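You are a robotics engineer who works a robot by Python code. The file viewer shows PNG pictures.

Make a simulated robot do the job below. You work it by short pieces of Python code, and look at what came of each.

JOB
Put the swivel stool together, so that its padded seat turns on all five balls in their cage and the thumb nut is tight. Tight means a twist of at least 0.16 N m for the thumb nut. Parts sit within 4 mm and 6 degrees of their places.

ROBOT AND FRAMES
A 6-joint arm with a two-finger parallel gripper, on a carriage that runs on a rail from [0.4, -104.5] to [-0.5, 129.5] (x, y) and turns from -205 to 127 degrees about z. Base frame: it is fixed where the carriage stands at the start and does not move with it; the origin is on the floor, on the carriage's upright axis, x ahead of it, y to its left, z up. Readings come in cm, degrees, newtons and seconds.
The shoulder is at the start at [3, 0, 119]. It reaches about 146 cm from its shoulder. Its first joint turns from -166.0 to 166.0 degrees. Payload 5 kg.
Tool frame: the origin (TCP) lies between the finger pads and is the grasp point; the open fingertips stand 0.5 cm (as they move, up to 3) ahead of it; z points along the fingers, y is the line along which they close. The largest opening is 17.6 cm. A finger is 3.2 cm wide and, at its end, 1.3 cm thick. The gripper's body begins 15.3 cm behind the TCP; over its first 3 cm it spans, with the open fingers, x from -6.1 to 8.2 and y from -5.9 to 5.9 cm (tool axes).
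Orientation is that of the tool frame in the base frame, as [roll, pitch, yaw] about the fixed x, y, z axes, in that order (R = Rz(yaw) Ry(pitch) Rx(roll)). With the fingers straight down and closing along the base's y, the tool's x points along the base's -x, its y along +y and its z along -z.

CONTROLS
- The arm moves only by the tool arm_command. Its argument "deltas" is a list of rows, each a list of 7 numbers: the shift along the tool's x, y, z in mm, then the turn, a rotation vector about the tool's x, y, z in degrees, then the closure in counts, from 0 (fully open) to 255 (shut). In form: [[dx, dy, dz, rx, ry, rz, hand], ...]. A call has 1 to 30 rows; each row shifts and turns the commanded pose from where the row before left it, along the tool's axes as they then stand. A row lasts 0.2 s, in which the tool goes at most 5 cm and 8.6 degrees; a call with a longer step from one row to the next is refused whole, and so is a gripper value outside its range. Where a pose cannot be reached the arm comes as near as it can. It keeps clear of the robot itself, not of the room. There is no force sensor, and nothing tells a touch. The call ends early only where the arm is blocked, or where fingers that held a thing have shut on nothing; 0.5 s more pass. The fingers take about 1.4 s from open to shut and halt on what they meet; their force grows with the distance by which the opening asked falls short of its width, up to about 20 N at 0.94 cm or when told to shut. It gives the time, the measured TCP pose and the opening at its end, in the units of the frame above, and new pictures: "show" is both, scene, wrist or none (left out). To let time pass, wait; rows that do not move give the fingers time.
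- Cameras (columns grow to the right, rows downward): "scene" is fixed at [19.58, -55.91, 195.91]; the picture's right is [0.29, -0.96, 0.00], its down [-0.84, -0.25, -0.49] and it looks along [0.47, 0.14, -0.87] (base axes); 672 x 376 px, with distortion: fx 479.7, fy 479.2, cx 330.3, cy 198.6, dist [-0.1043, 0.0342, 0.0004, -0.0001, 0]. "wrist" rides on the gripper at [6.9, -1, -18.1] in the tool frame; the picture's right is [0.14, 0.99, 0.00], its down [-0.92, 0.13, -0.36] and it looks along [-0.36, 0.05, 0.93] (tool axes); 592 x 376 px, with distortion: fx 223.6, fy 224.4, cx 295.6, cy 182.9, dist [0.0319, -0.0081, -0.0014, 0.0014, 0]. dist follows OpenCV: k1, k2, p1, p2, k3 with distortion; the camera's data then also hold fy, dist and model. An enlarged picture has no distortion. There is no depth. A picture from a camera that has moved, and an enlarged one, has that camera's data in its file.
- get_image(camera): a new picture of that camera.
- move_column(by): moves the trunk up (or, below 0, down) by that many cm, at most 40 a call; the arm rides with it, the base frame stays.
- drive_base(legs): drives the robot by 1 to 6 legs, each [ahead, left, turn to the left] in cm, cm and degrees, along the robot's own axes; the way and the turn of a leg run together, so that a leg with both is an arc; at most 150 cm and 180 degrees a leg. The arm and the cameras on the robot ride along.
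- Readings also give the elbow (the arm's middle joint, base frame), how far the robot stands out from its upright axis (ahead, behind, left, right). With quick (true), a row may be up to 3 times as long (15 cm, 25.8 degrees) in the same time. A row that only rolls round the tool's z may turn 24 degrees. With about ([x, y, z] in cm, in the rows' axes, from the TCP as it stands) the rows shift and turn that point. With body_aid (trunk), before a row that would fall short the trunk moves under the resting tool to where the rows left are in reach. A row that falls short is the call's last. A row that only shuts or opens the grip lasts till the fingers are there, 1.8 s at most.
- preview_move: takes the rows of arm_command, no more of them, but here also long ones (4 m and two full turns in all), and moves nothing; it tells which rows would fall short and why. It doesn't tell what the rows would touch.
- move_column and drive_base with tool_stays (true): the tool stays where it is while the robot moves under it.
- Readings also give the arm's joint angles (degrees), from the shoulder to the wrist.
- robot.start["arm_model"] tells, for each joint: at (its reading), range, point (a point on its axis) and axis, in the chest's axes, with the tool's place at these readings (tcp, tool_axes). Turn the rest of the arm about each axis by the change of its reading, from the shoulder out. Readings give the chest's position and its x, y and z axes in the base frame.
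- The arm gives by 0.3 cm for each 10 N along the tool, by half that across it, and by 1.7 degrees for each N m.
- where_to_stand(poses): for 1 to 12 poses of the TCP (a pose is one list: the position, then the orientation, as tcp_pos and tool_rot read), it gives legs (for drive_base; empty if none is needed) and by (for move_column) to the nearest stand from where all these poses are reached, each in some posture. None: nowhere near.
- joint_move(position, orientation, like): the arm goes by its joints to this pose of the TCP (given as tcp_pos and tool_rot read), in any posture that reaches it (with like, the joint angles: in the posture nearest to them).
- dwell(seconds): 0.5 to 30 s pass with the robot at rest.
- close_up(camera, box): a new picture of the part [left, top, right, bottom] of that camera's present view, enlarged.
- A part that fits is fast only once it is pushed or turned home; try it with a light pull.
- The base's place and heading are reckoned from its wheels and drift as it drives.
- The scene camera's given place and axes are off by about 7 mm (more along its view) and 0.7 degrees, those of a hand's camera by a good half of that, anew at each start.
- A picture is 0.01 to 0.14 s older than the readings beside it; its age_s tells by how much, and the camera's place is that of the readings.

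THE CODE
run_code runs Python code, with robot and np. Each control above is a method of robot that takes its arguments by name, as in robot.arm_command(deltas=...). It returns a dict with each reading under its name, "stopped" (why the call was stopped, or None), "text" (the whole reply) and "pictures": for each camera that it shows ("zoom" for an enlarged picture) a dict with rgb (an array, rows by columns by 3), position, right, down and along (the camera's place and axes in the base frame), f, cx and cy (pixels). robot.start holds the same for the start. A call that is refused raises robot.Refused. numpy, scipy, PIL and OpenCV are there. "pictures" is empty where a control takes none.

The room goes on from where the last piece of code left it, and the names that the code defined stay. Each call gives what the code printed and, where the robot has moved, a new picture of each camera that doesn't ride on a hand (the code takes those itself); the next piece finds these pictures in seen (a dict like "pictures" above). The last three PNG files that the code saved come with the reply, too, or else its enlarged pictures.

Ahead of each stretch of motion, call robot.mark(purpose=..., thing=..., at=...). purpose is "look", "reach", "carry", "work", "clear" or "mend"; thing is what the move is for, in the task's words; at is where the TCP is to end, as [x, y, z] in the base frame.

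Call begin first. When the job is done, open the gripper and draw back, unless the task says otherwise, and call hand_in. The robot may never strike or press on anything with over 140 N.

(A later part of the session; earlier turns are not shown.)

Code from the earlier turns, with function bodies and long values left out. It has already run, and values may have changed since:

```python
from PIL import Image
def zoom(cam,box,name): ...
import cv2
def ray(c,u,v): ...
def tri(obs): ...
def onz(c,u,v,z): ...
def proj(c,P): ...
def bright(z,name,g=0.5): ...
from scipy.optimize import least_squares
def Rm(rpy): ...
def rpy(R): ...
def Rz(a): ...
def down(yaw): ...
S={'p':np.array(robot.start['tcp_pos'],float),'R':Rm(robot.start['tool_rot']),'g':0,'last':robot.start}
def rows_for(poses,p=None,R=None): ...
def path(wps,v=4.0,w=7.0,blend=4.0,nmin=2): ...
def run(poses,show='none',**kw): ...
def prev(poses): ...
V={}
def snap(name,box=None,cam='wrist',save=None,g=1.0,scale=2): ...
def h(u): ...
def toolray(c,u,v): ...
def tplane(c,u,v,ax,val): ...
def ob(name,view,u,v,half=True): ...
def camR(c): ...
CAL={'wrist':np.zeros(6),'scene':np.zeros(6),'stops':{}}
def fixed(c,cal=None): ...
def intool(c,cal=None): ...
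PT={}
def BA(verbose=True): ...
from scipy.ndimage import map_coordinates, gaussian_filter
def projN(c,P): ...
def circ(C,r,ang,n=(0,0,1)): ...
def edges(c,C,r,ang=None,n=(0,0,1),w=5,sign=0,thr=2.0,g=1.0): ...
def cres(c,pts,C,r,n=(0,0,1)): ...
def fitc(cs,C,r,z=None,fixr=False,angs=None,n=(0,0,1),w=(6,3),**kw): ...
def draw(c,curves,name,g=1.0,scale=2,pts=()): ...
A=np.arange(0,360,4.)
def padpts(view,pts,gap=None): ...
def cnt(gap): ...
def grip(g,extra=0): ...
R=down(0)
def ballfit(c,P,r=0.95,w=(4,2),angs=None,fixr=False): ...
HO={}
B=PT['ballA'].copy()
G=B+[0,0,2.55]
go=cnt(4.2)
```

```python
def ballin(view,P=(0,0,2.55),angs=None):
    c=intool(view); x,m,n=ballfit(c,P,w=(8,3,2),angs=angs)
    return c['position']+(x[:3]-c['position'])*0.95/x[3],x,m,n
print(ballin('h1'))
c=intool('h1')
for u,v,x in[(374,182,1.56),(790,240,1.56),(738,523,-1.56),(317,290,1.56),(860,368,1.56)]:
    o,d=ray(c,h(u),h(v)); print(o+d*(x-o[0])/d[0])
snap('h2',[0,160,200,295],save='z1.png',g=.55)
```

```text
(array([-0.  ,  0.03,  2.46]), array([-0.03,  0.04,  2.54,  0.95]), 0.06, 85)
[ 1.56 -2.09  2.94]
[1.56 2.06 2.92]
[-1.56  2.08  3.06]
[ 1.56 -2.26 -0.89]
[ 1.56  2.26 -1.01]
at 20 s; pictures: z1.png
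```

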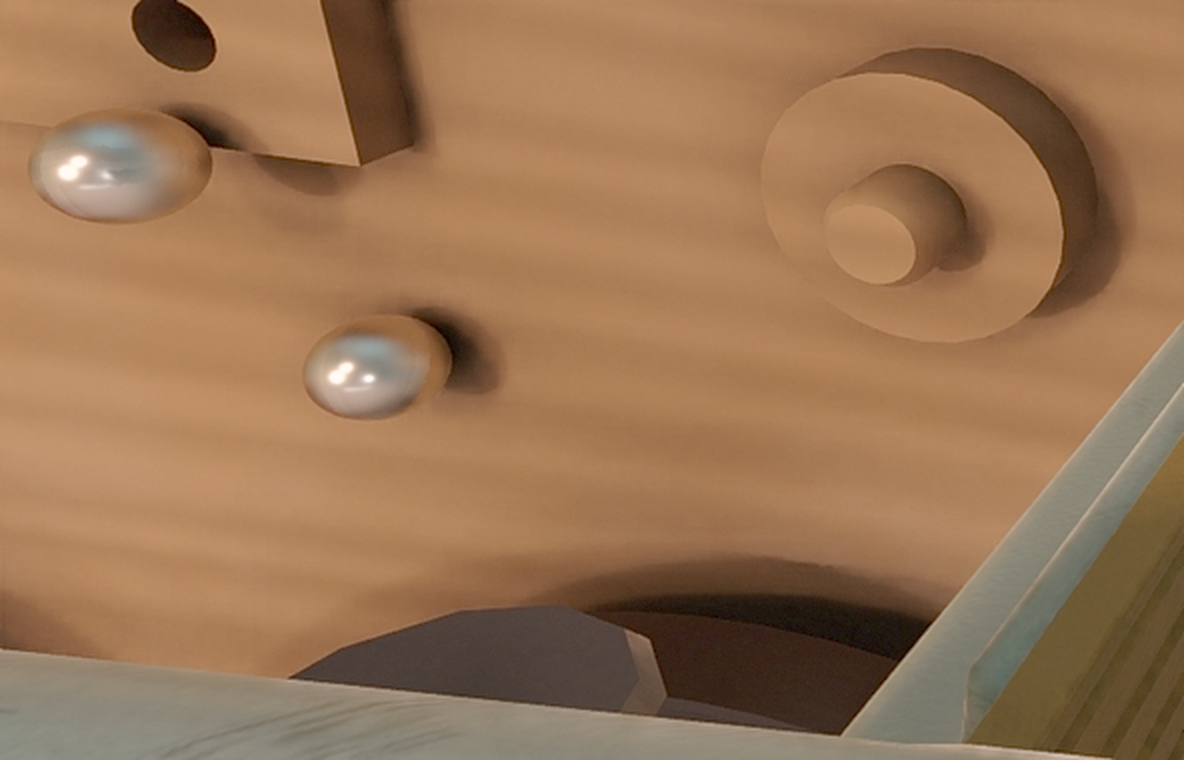

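```python
gb=237
def carry_ball(k,tag,R=down(0)):
    r=grip(gb); snap(tag+'a',[240,135,360,212])
    b=ballin(tag+'a'); print(b)
    if not 1.5<r['finger_gap']<2.1: return None
    b=b[0]; t=HO[k]-R@np.array([b[0],b[1],0])
    robot.mark(purpose='carry',thing='ball',at=[float(t[0]),float(t[1]),100.3])
    p=S['p']; d=np.r_[t[:2]-p[:2],0]; L=np.linalg.norm(d); d/=L
    D=np.linalg.norm(np.array([87.15,-17])-p[:2])
    mid=p+d*max(1,D-21); mid[2]=106
    r=run(path([(p+[0,0,7],S['R'],gb),(mid,R,gb),([t[0],t[1],106],R,gb),([t[0],t[1],101.0],R,gb)],v=3.5,blend=5))
    snap(tag+'b',[240,135,360,212],save='z1.png'); snap(tag+'c',[180,70,420,290]); snap(tag+'s',[222,95,292,155],cam='scene',save='z2.png')
    print(ballin(tag+'b'))
    return b
bA=carry_ball(1,'i')
Image.fromarray(V['ic']['rgb']).resize((1184,760),Image.LANCZOS).save('z3.png')
```

```text
t 21.0 tcp [68.75, -31.83, 77.16] rot [179.9, 0.2, -179.8] gap 1.88 g 237 err [-0.02  0.03  0.05] [ 0.1 -0.2  0.2] q [25.9, 53.4, 0.0, 109.6, 0.6, 16.8, -26.6] stopped None
(array([-0.  ,  0.  ,  2.56]), array([-0.  ,  0.  ,  2.55,  0.95]), 0.17, 80)
t 25.3 tcp [91.39, -15.63, 101.16] rot [-179.9, 0.1, -179.8] gap 1.88 g 237 err [-0.04 -0.12  0.16] [-0.1 -0.1  0.2] q [10.0, 46.6, 0.0, 82.3, -0.1, 51.0, -10.1] stopped None
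(array([-0.  ,  0.  ,  2.56]), array([-0.  ,  0.  ,  2.55,  0.95]), 0.15, 76)
at 25 s; pictures: scene, z1.png, z2.png, z3.png
```

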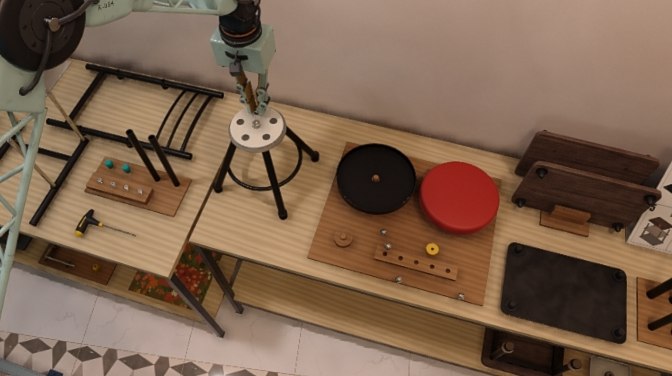

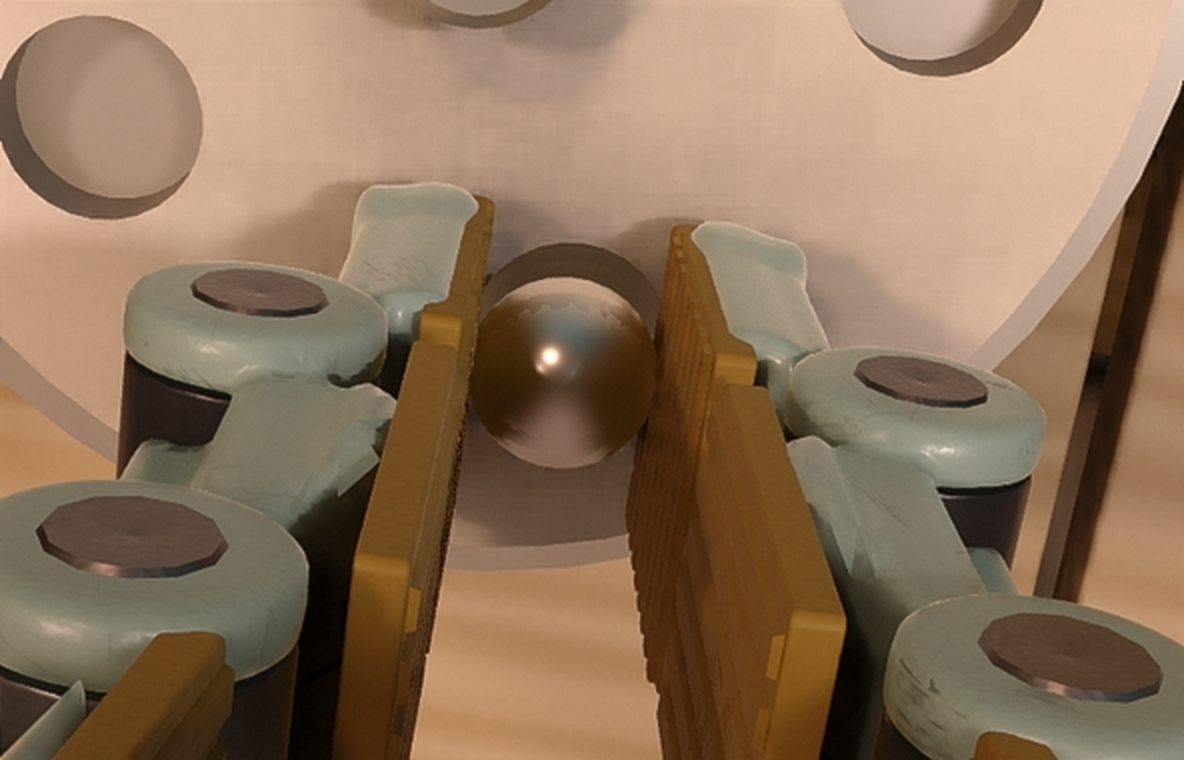

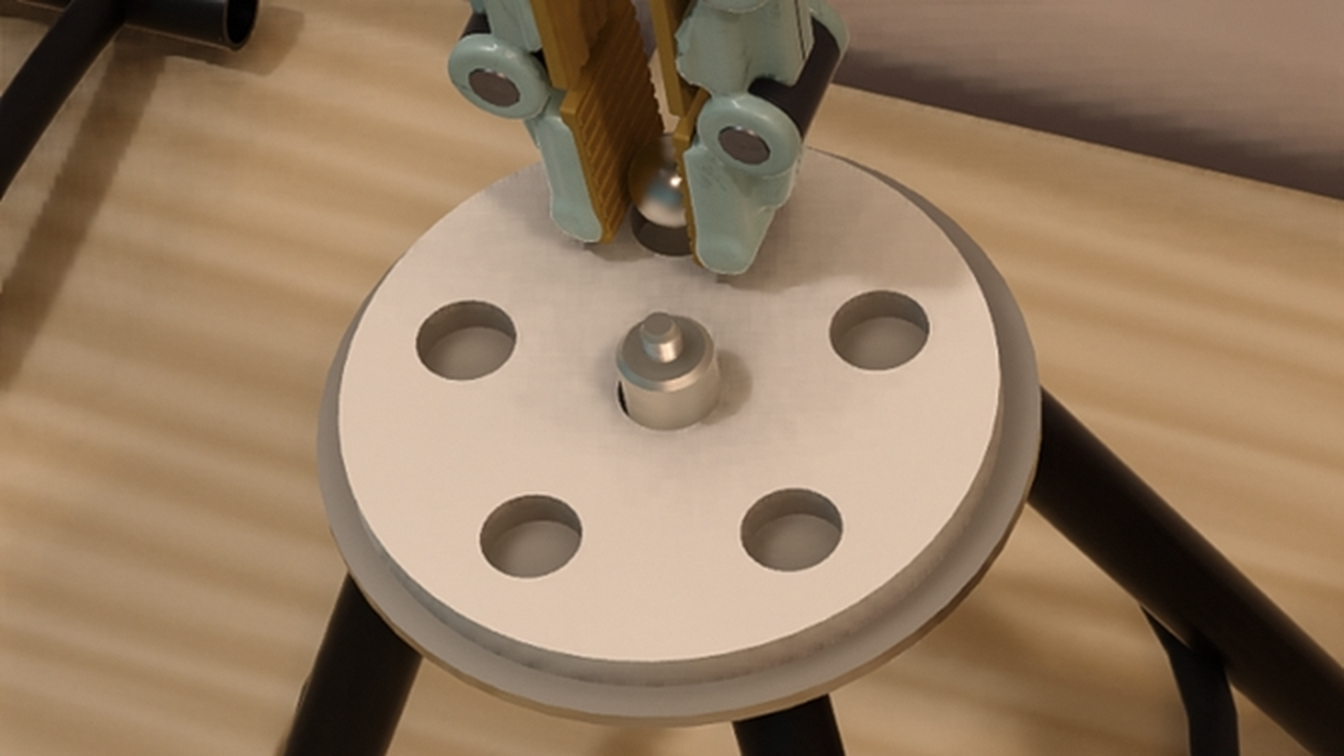

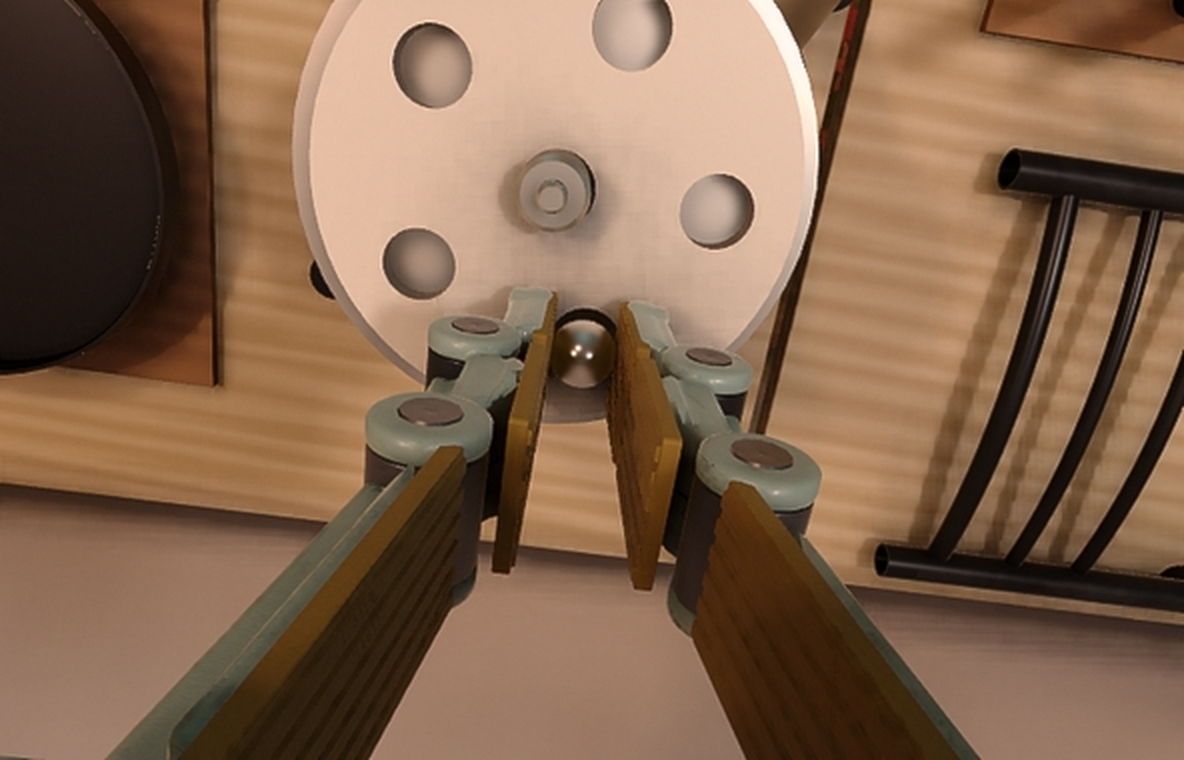

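```python
def hole_off(tag):
    q=S['R'].T@(np.array([87.16,-16.91,97.19])-S['p'])
    x,m,n=fitc([intool(tag+'c')],q,6.8,fixr=True,w=(4,2)); print('cage',x,m,n,'expected',q)
    y,m,n=fitc([intool(tag+'b')],[0,0,x[2]],1.04,z=x[2],fixr=True,angs=[np.arange(-50,50,3)],sign=1,w=(8,3)); print('hole',y,m,n)
    return x[:3]-q,y[:3]
print(hole_off('i'))
```

```text
cage [ 4.27 -1.33  3.74  6.8 ] 0.06 53 expected [ 4.27 -1.4   3.81]
hole [-0.02  0.07  3.74  1.04] 0.09 34
(array([-0.  ,  0.07, -0.07]), array([-0.02,  0.07,  3.74]))
at 25 s; pictures: none, as the robot has not moved
```

```python
go=cnt(3.6)
def drop_ball(off,tag):
    R=S['R']; p=S['p']+R@np.array([off[0],off[1],0]); z=S['p'][2]-(off[2]-3.08)
    r=run([([p[0],p[1],(S['p'][2]+z)/2],R,gb),([p[0],p[1],z],R,gb),([p[0],p[1],z],R,gb),([p[0],p[1],z],R,go)])
    snap(tag+'d',[240,135,360,212],save='z2.png')
def goto_ball(name,tag,R=down(0)):
    B=PT[name].copy(); G=B+[0,0,2.55]
    robot.mark(purpose='reach',thing='ball',at=list(map(float,G)))
    p=S['p']; d=np.r_[p[:2]-G[:2],0]; d/=np.linalg.norm(d)
    D=np.linalg.norm(np.array([87.15,-17])-G[:2]); mid=G+d*max(1,D-21); mid[2]=105
    r=run(path([([p[0],p[1],105.5],S['R'],go),(mid,R,go),(G+[0,0,9],R,go),(G,R,go)],v=3.5,blend=5))
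    snap(tag+'0',save='w.png'); snap(tag+'1',[240,135,360,212],save='z1.png')
    b=ballin(tag+'1'); print(b); return b
drop_ball([-0.01,0.07,3.74],'i')
goto_ball('ballB','j')
```

```text
t 26.5 tcp [91.56, -15.55, 100.43] rot [-179.9, 0.0, -179.9] gap 3.51 g 203 err [ 0.12 -0.11  0.09] [-0.1 -0.   0.1] q [9.9, 47.0, 0.0, 82.2, -0.1, 50.9, -10.0] stopped None
t 31.3 tcp [77.6, -54.84, 78.01] rot [-179.9, 0.0, -179.8] gap 3.55 g 203 err [ 0.18 -0.17 -0.04] [-0.1 -0.   0.2] q [36.3, 62.3, 0.0, 79.0, -0.2, 38.8, -36.3] stopped None
(array([0.17, 0.13, 2.72]), array([0.2 , 0.13, 2.61, 0.95]), 0.11, 84)
at 31 s; pictures: scene, z2.png, w.png, z1.png
```

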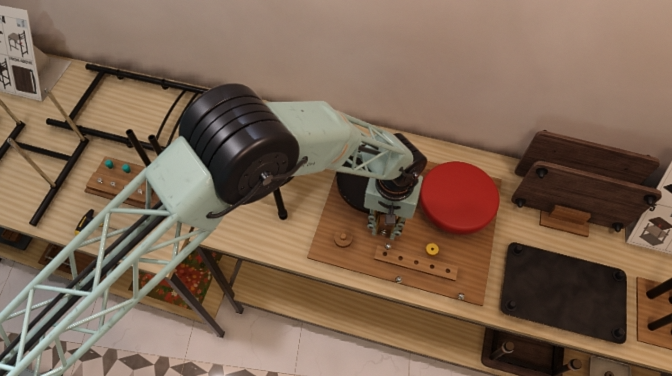

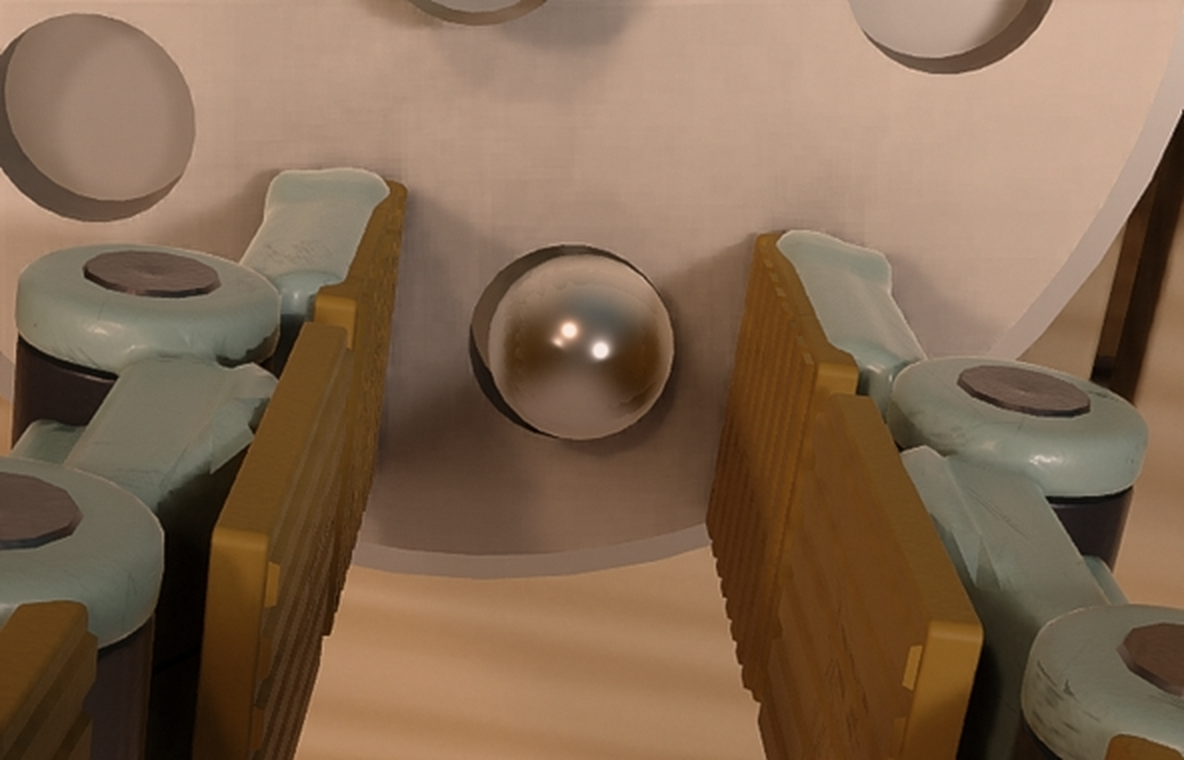

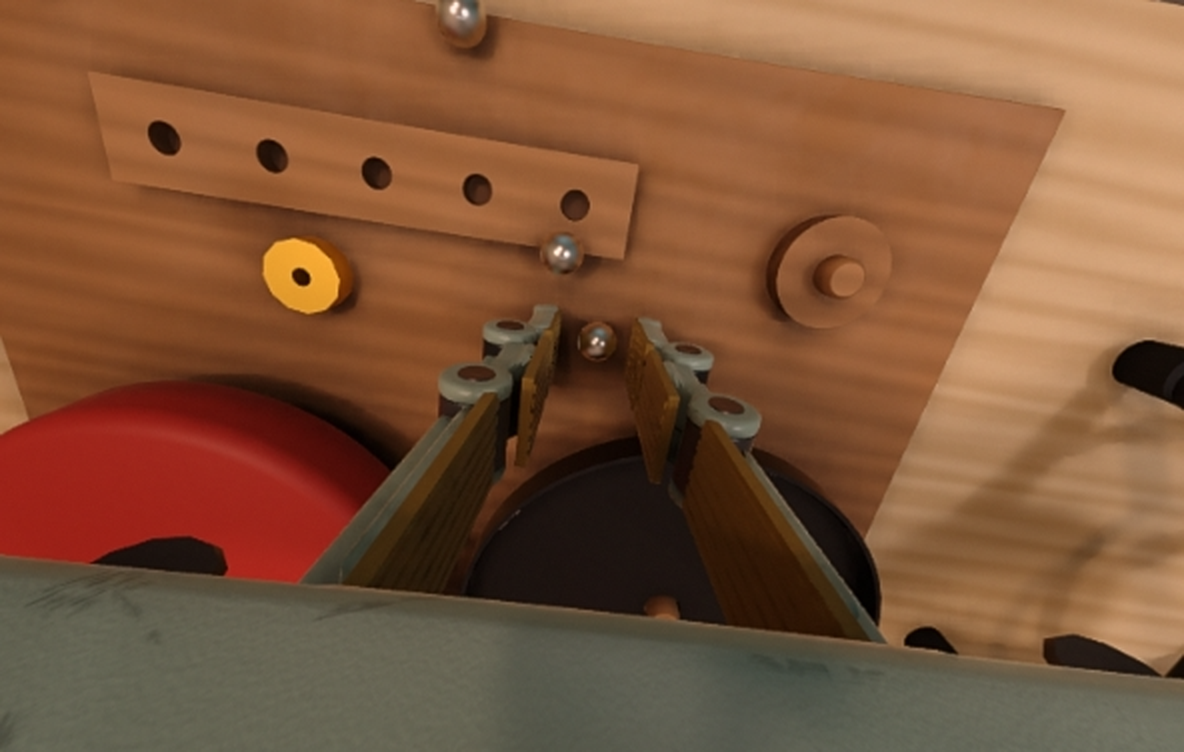

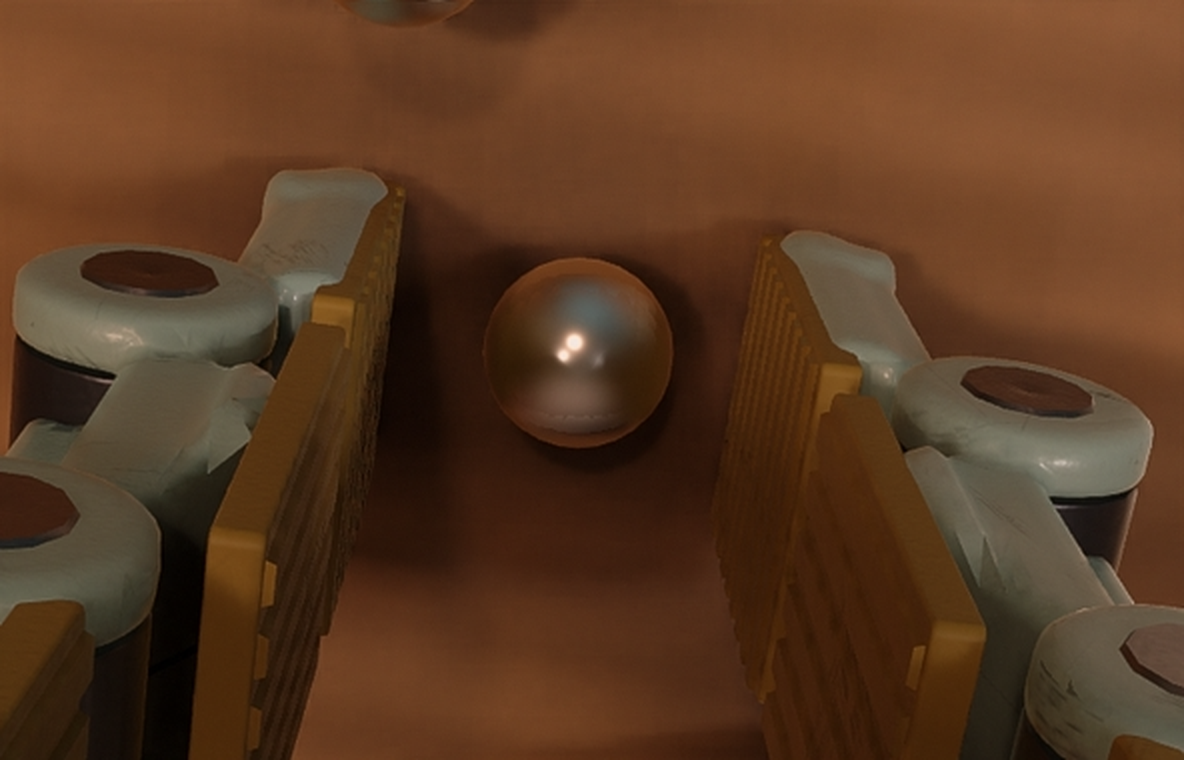

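```python
snap('j2',[0,170,210,295]); snap('j3',[220,205,450,320]); snap('j4',[110,100,210,170]); snap('j5',[235,95,335,160])
def centre(b):
    p=S['p']+S['R']@np.array([b[0],b[1],b[2]-2.56]); return [(p,S['R'],cnt(2.8))]
def carry_ball(k,tag,pre=[],R=down(0)):
    p=pre[-1][0] if pre else S['p']
    r=run(pre+[(p,S['R'],gb)]); snap(tag+'a',[240,135,360,212])
    b=ballin(tag+'a'); print(b)
    if not 1.5<r['finger_gap']<2.1: return None
    b=b[0]; t=HO[k]-R@np.array([b[0],b[1],0])+[0,.05,0]
    robot.mark(purpose='carry',thing='ball',at=[float(t[0]),float(t[1]),100.3])
    p=S['p']; d=np.r_[t[:2]-p[:2],0]; L=np.linalg.norm(d); d/=L
    D=np.linalg.norm(np.array([87.15,-17])-p[:2])
    mid=p+d*max(1,D-21); mid[2]=105.5
    r=run(path([(p+[0,0,8],S['R'],gb),(mid,R,gb),([t[0],t[1],105.5],R,gb),([t[0],t[1],101.0],R,gb)],v=3.8,blend=5))
    snap(tag+'b',[240,135,360,212],save='z1.png'); snap(tag+'c',[150,70,450,290]); snap(tag+'s',[222,95,292,155],cam='scene',save='z2.png')
    b=ballin(tag+'b'); print(b); o=hole_off(tag); print(o)
    return b[0],o
oB=carry_ball(5,'j',centre([.18,.13,2.64]))
```

```text
t 32.0 tcp [77.34, -54.65, 78.06] rot [-179.9, 0.0, -179.8] gap 1.87 g 237 err [ 0.1  -0.11  0.09] [-0.1 -0.   0.2] q [36.2, 62.0, 0.0, 79.6, -0.2, 38.3, -36.2] stopped None
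(array([-0.04,  0.  ,  2.68]), array([ 0.  , -0.01,  2.55,  0.94]), 0.17, 79)
t 36.3 tcp [87.1, -12.43, 100.88] rot [-179.9, 0.1, -179.8] gap 1.87 g 237 err [-0.01 -0.07 -0.12] [-0.1 -0.1  0.2] q [8.3, 43.3, 0.0, 90.1, -0.1, 46.7, -8.4] stopped None
(array([-0.07,  0.01,  2.75]), array([-0.  , -0.  ,  2.55,  0.94]), 0.2, 82)
cage [ 0.02 -4.59  3.73  6.8 ] 0.09 73 expected [-0.05 -4.55  3.81]
hole [ 0.03 -0.07  3.73  1.04] 0.08 33
(array([ 0.07, -0.03, -0.08]), array([ 0.03, -0.07,  3.73]))
at 36 s; pictures: scene, z1.png, z2.png
```

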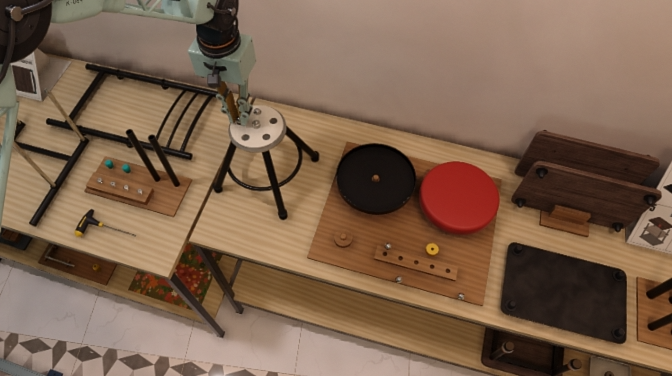

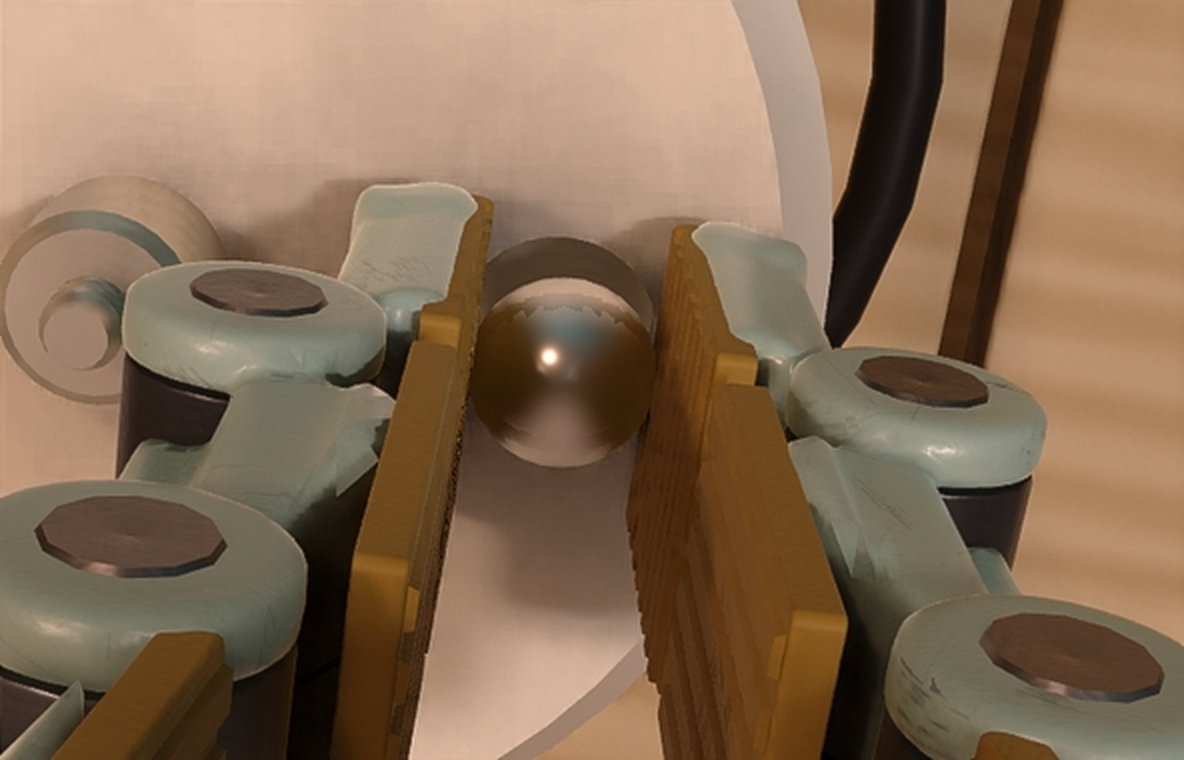

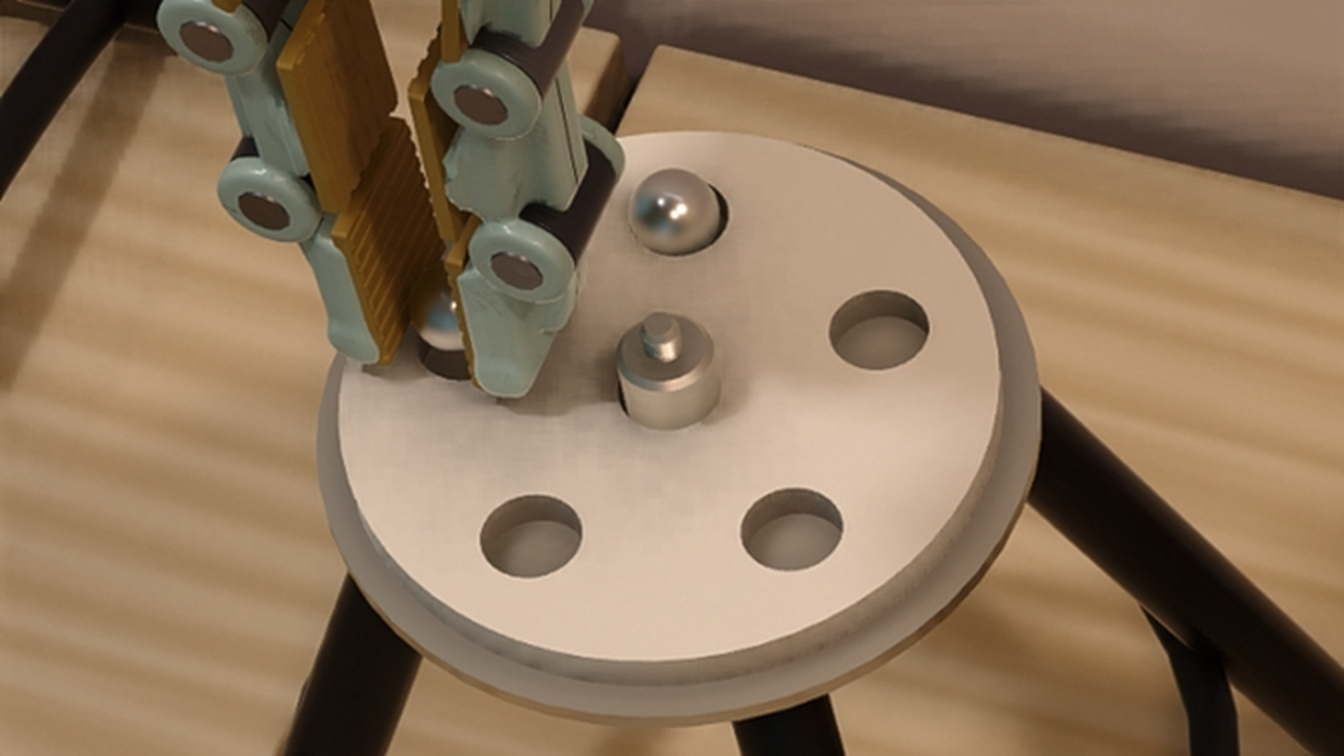

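```python
gr=cnt(3.0)
def drop_ball(off,tag):
    R=S['R']; p=S['p']+R@np.array([off[0],off[1],0]); z=S['p'][2]-(off[2]-3.08)
    r=run([([p[0],p[1],(S['p'][2]+z)/2],R,gb),([p[0],p[1],z],R,gb),([p[0],p[1],z],R,gb),([p[0],p[1],z],R,gr)])
    snap(tag+'d',[240,135,360,212],save='z2.png')
def goto_ball(name,tag,R=down(0),corr=(0,0,0)):
    B=PT[name].copy(); G=B+[0,0,2.55]+np.array(corr)
    robot.mark(purpose='reach',thing='ball',at=list(map(float,G)))
    p=S['p']; d=np.r_[p[:2]-G[:2],0]; d/=np.linalg.norm(d)
    D=np.linalg.norm(np.array([87.15,-17])-G[:2]); mid=G+d*max(1,D-21); mid[2]=105
    r=run(path([([p[0],p[1],105.5],S['R'],gr),(mid,R,go),(G+[0,0,9],R,go),(G,R,go)],v=3.8,blend=5))
    snap(tag+'0',save='w.png'); snap(tag+'1',[240,135,360,212],save='z1.png')
    b=ballin(tag+'1'); print(b); return b
drop_ball([0.04,-0.06,3.73],'j')
goto_ball('ballC','k',corr=(-.12,.1,-.05))
```

```text
t 37.3 tcp [86.95, -12.53, 100.44] rot [-180.0, 0.1, -179.9] gap 2.96 g 212 err [-0.12 -0.11  0.09] [ 0.  -0.1  0.1] q [8.4, 43.4, 0.0, 90.4, 0.0, 46.2, -8.6] stopped None
t 41.8 tcp [73.32, -56.8, 79.02] rot [180.0, 0.0, 179.9] gap 3.58 g 203 err [ 0.13 -0.05 -0.  ] [ 0.  -0.  -0.1] q [39.0, 60.4, 0.0, 82.6, 0.0, 37.1, -38.9] stopped None
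(array([0.11, 0.09, 2.51]), array([0.09, 0.09, 2.58, 0.95]), 0.1, 80)
at 42 s; pictures: scene, z2.png, w.png, z1.png
```

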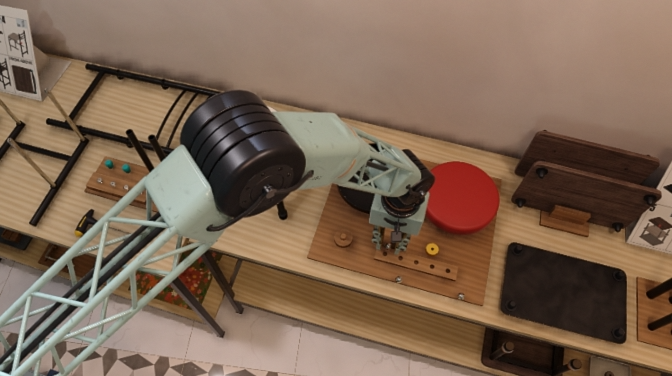

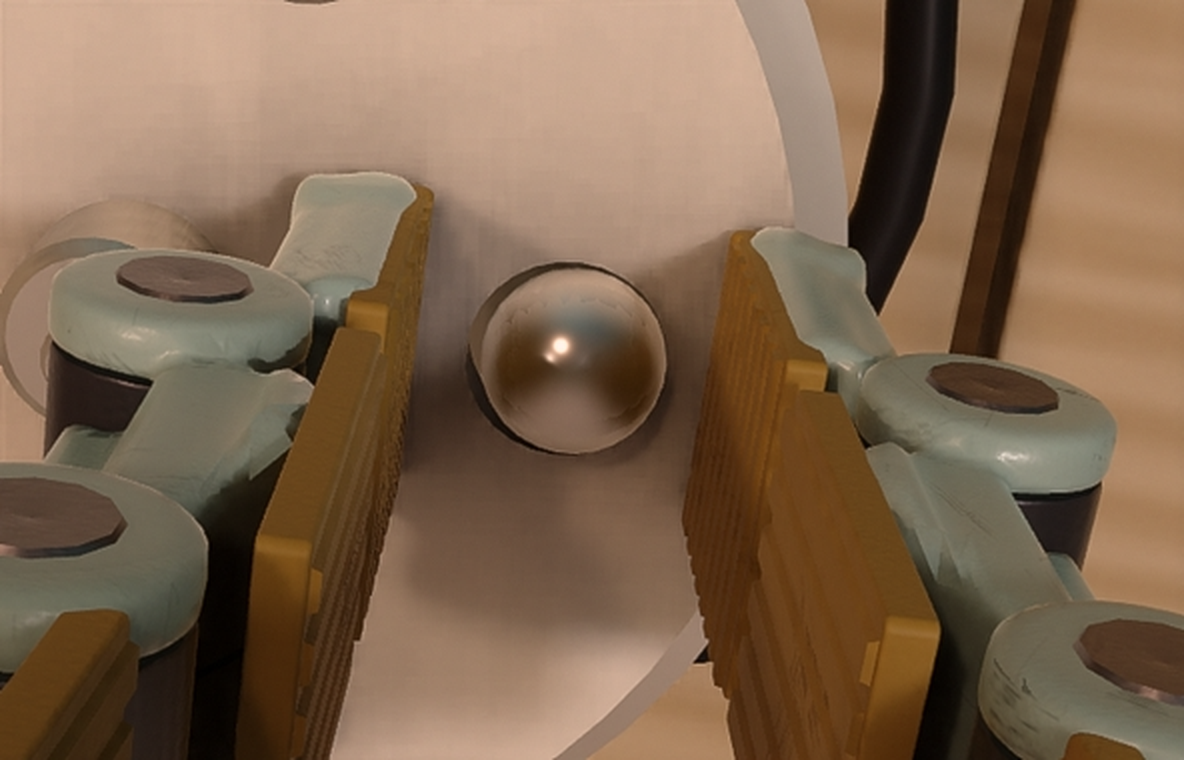

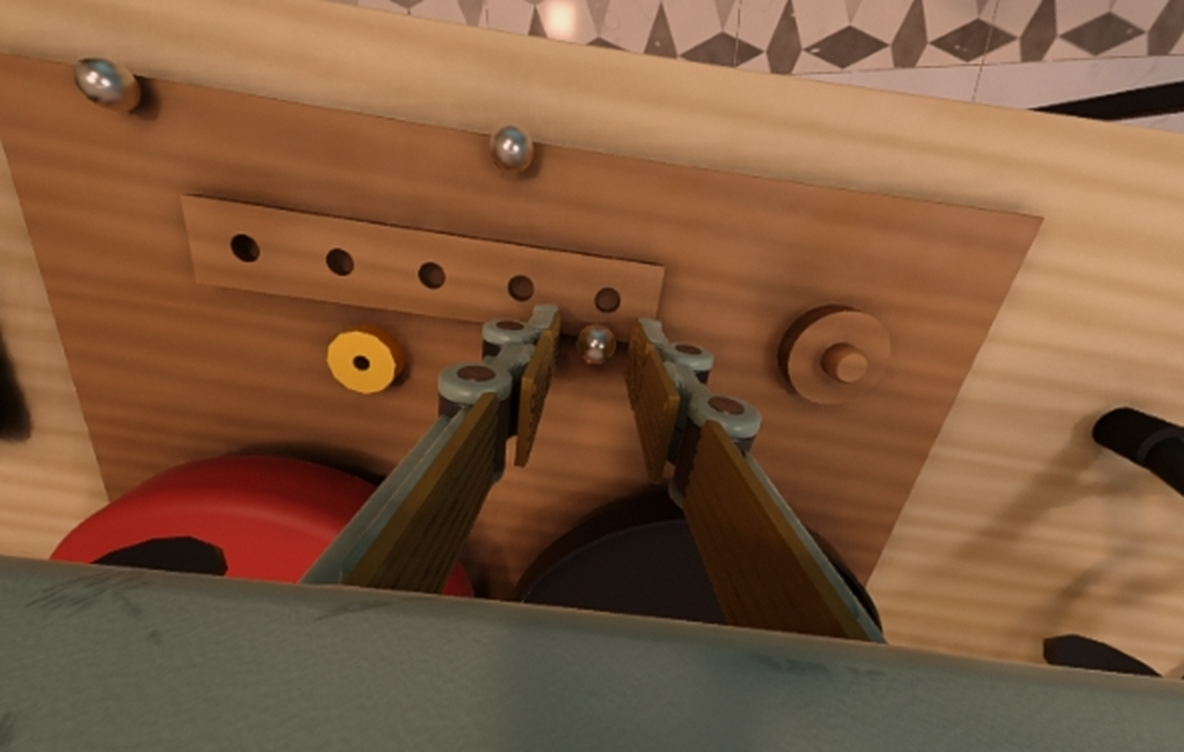

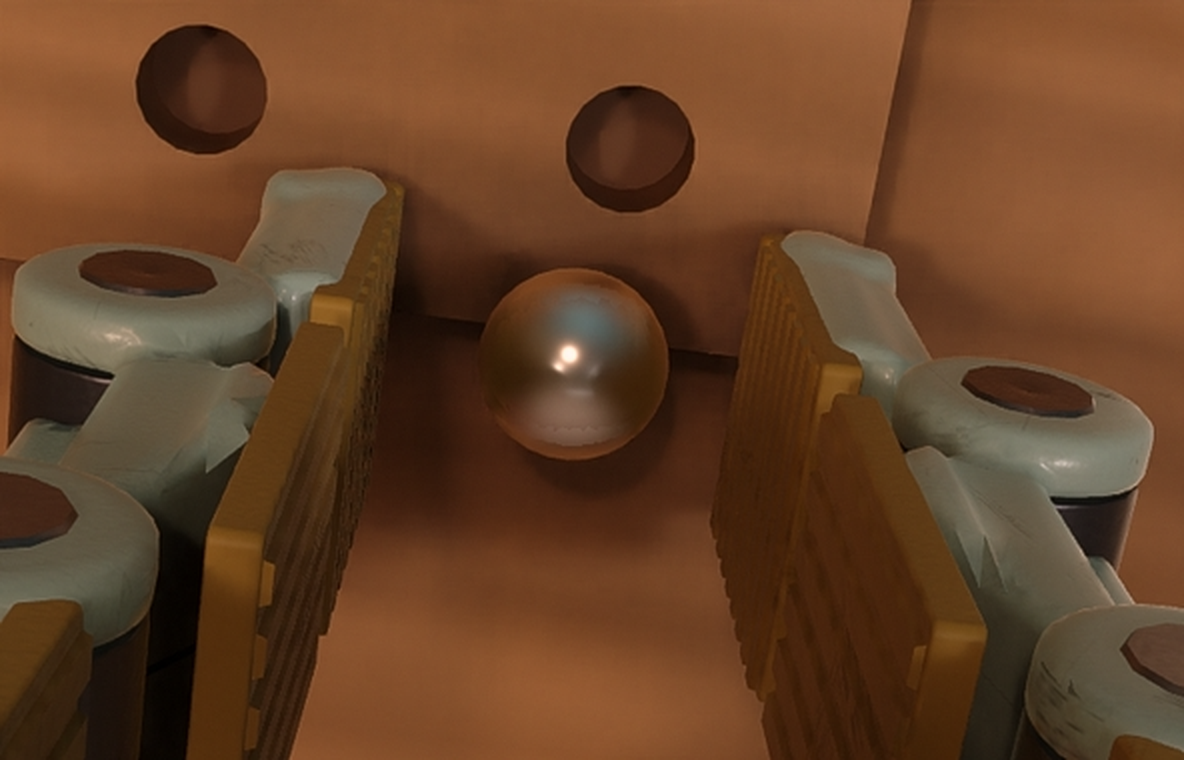

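```python
snap('k2',[15,200,245,310]); snap('k3',[245,225,450,330]); snap('k4',[135,148,235,212]); snap('k5',[10,15,110,80])
oC=carry_ball(2,'k',centre([.09,.09,2.56]))
```

```text
t 42.4 tcp [73.23, -56.73, 79.09] rot [-179.9, 0.1, -180.0] gap 1.88 g 237 err [ 0.13 -0.07  0.07] [-0.1 -0.1 -0. ] q [38.9, 60.2, 0.0, 83.1, 0.0, 36.7, -38.9] stopped None
(array([-0.05,  0.  ,  2.59]), array([-0.03, -0.  ,  2.54,  0.95]), 0.14, 73)
t 46.5 tcp [89.85, -20.7, 100.9] rot [180.0, 0.1, 179.9] gap 1.88 g 237 err [ 0.08 -0.21 -0.1 ] [-0.  -0.1 -0.1] q [13.4, 46.2, 0.0, 83.1, 0.1, 50.7, -13.4] stopped None
(array([-0.06,  0.  ,  2.63]), array([-0.04,  0.  ,  2.54,  0.95]), 0.17, 77)
cage [2.67 3.72 3.87 6.8 ] 0.07 71 expected [2.61 3.58 3.81]
hole [-0.01  0.12  3.87  1.04] 0.07 34
(array([0.06, 0.14, 0.06]), array([-0.01,  0.12,  3.87]))
at 46 s; pictures: scene, z1.png, z2.png
```

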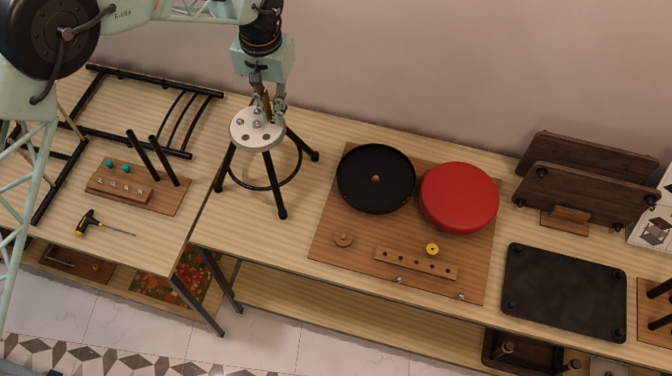

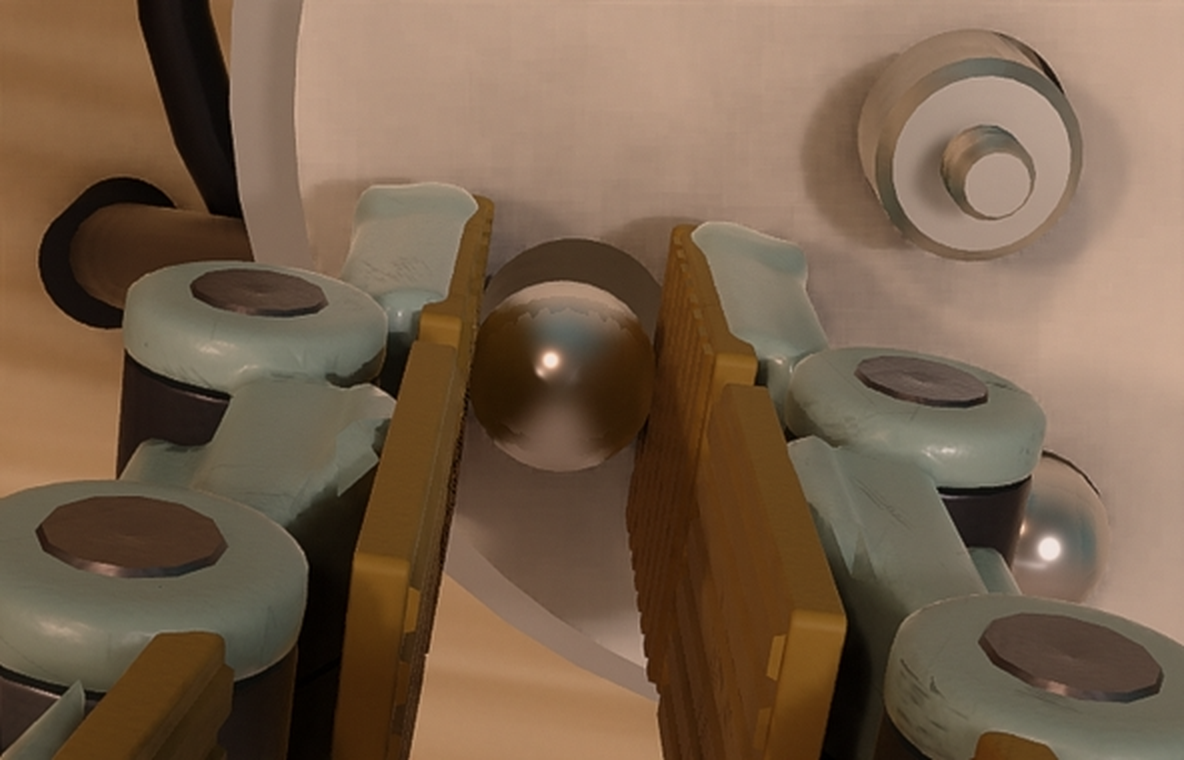

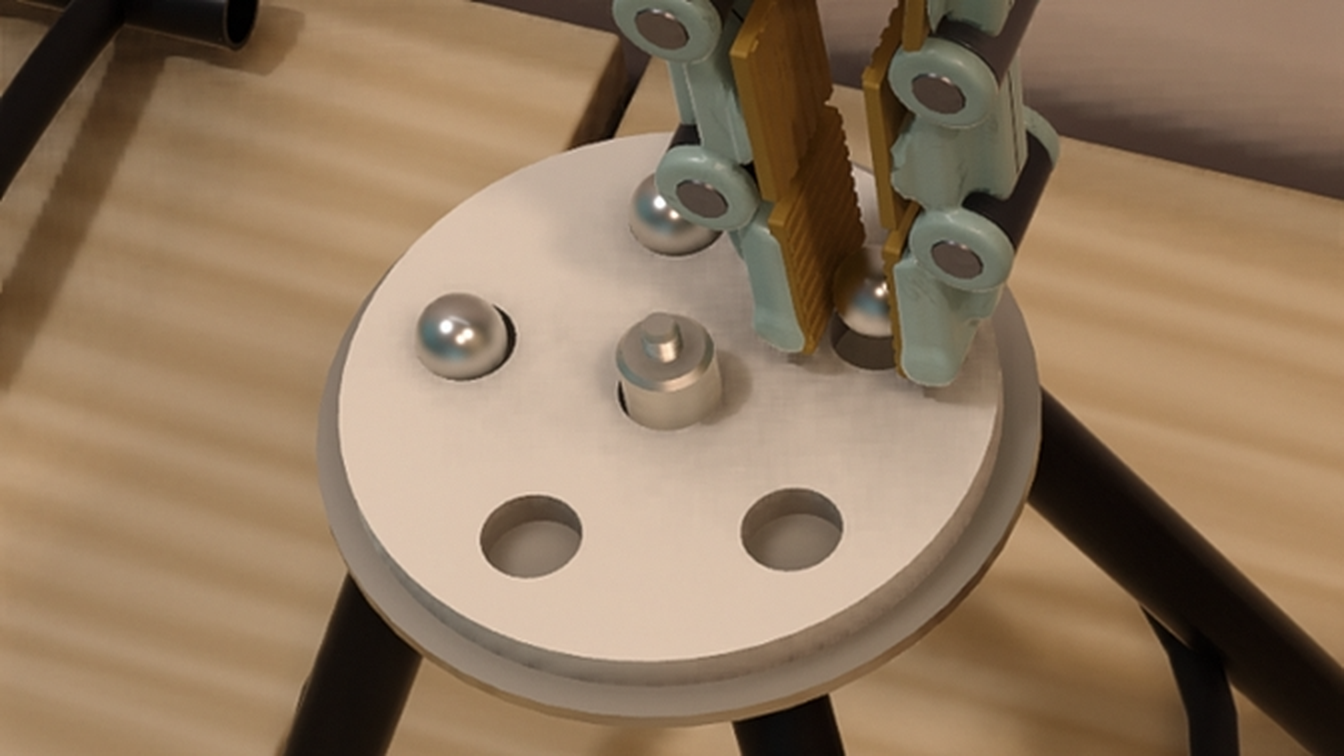

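```python
def redmask(c):
    im=gaussian_filter(c['rgb'].astype(float),(.6,.6,0))+2
    return (im[...,0]/im[...,1]>2.6)&(im[...,2]/im[...,1]>0.68)
views=['zc','a6','b4','d3','j2','k2']
tiles=[]
for n in views:
    c=V[n]; m=redmask(c); im=(255*(c['rgb']/255.)**.6).astype(np.uint8).copy()
    cn,_=cv2.findContours(cv2.morphologyEx(m.astype(np.uint8),cv2.MORPH_OPEN,np.ones((3,3))),cv2.RETR_EXTERNAL,cv2.CHAIN_APPROX_NONE)
    cv2.drawContours(im,cn,-1,(0,255,0),1); tiles.append(cv2.resize(im,(592,380)))
Image.fromarray(np.vstack([np.hstack(tiles[i:i+2]) for i in(0,2,4)])).save('z1.png')
cs=[fixed(n) for n in('a5','zp')]
print('pan top outer',fitc(cs,[93.1,-48.6,77.8],11.65,angs=[np.arange(-80,80,3)]*2,sign=1,w=(5,2)))
print('pan floor',fitc(cs,[93.1,-48.6,76],11.4,angs=[np.arange(-80,80,3)]*2,sign=-1,w=(6,2),g=.5))
```

```text
pan top outer (array([ 92.66, -48.61,  78.58,  11.47]), 0.14, 108)
pan floor (array([ 92.68, -48.62,  77.08,  11.06]), 0.1, 108)
at 46 s; pictures: z1.png
```

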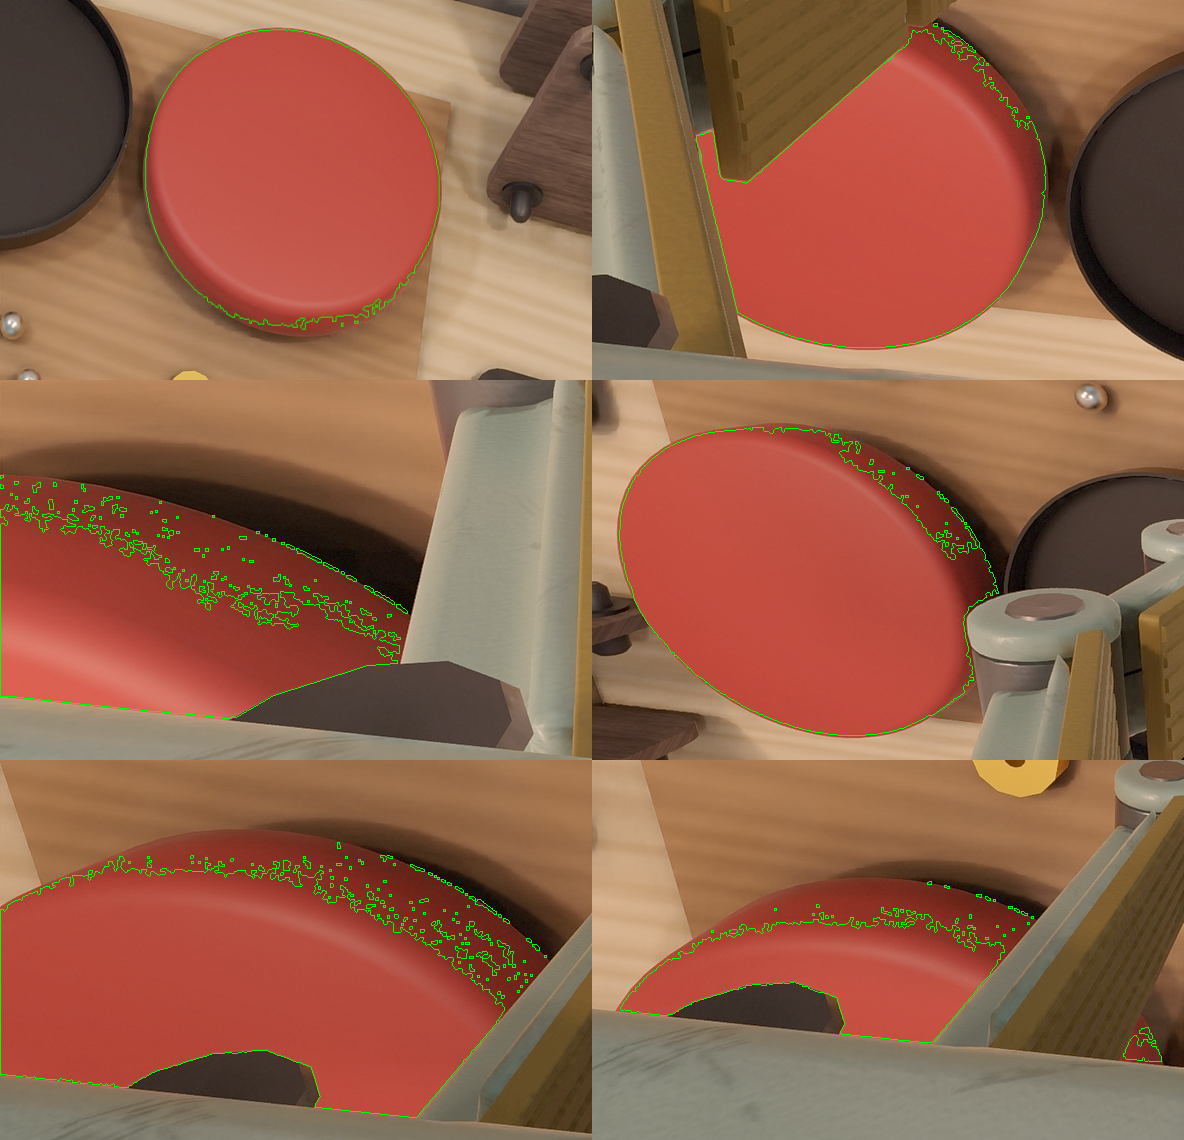

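```python
def redmask(c):
    im=gaussian_filter(c['rgb'].astype(float),(.7,.7,0))+1
    return (im[...,0]/im[...,1]>3.0)
def outline(n):
    c=V[n]; m=cv2.morphologyEx(redmask(c).astype(np.uint8),cv2.MORPH_OPEN,np.ones((3,3)))
    cn,_=cv2.findContours(m,cv2.RETR_EXTERNAL,cv2.CHAIN_APPROX_NONE); q=max(cn,key=len)[:,0].astype(float)
    qs=gaussian_filter(q,(5,0),mode='wrap'); t=np.roll(qs,-1,0)-np.roll(qs,1,0); nn=np.c_[-t[:,1],t[:,0]]; nn/=np.linalg.norm(nn,axis=1)[:,None]+1e-9
    im=gaussian_filter(c['rgb'].astype(float),(.7,.7,0)); s=np.arange(-3,3.01,.1); out=[]; H,W=m.shape
    for p,k in zip(qs[::5],nn[::5]):
        xy=p+s[:,None]*k
        if xy.min()<2 or xy[:,0].max()>W-3 or xy[:,1].max()>H-3: continue
        f=lambda o:np.array([map_coordinates(im[...,j],[xy[:,1]+o*k[1],xy[:,0]+o*k[0]],order=1) for j in range(3)])
        g_=gaussian_filter(np.linalg.norm(f(.5)-f(-.5),axis=0),4); out.append(xy[g_.argmax()])
    return np.array(out)
def rays(c,e):
    d=np.c_[(e[:,0]-c['cx'])/c['f'],(e[:,1]-c['cy'])/c['f'],np.ones(len(e))]@camR(c).T; return d/np.linalg.norm(d,axis=1)[:,None]
def sdf(P,x):
    cx,cy,r,z0,z1,f0,f1=x[:7]
    rho=np.hypot(P[...,0]-cx,P[...,1]-cy); z=P[...,2]; up=z>(z0+z1)/2
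    f=np.where(up,f1,f0); a=rho-(r-f); b=np.where(up,z-(z1-f),(z0+f)-z)
    return np.hypot(np.maximum(a,0),np.maximum(b,0))+np.minimum(np.maximum(a,b),0)-f
def raymin(o,d,x,fn=sdf):
    lo=np.zeros(len(d)); hi=np.full(len(d),220.)
    for _ in range(45):
        m1=lo+(hi-lo)*.382; m2=lo+(hi-lo)*.618; k=fn(o+d*m1[:,None],x)<fn(o+d*m2[:,None],x)
        hi=np.where(k,m2,hi); lo=np.where(k,lo,m1)
    return fn(o+d*lo[:,None],x)
def fitcush(views,x0):
    O=[];D=[];E={}
    for n in views:
        c=fixed(n); e=outline(n); E[n]=e; D.append(rays(c,e)); O.append(np.tile(c['position'],(len(e),1)))
    O=np.vstack(O);D=np.vstack(D); x=np.array(x0,float)
    for fs in(.5,.15,.05):
        s=least_squares(lambda x:raymin(O,D,x),x,loss='cauchy',f_scale=fs,diff_step=1e-5); x=s.x
    i=0;tiles=[]
    for n in views:
        im=(255*(V[n]['rgb']/255.)**.6).astype(np.uint8).copy(); rr=s.fun[i:i+len(E[n])]; i+=len(E[n])
        for p,e in zip(E[n],rr): cv2.circle(im,(int(p[0]),int(p[1])),1,(0,255,0) if abs(e)<.07 else ((0,0,255) if e<0 else (255,255,0)),-1)
        tiles.append(cv2.resize(im,(592,380)))
    while len(tiles)%2: tiles.append(tiles[0]*0)
    Image.fromarray(np.vstack([np.hstack(tiles[i:i+2]) for i in range(0,len(tiles),2)])).save('z1.png')
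    return x
CU=fitcush(views,[93.5,-73,11.2,76,80,1,1]); print(CU)
```

```text
[102.96 -80.05 209.14  78.61  78.61  -6.75 182.98]
at 46 s; pictures: z1.png
```

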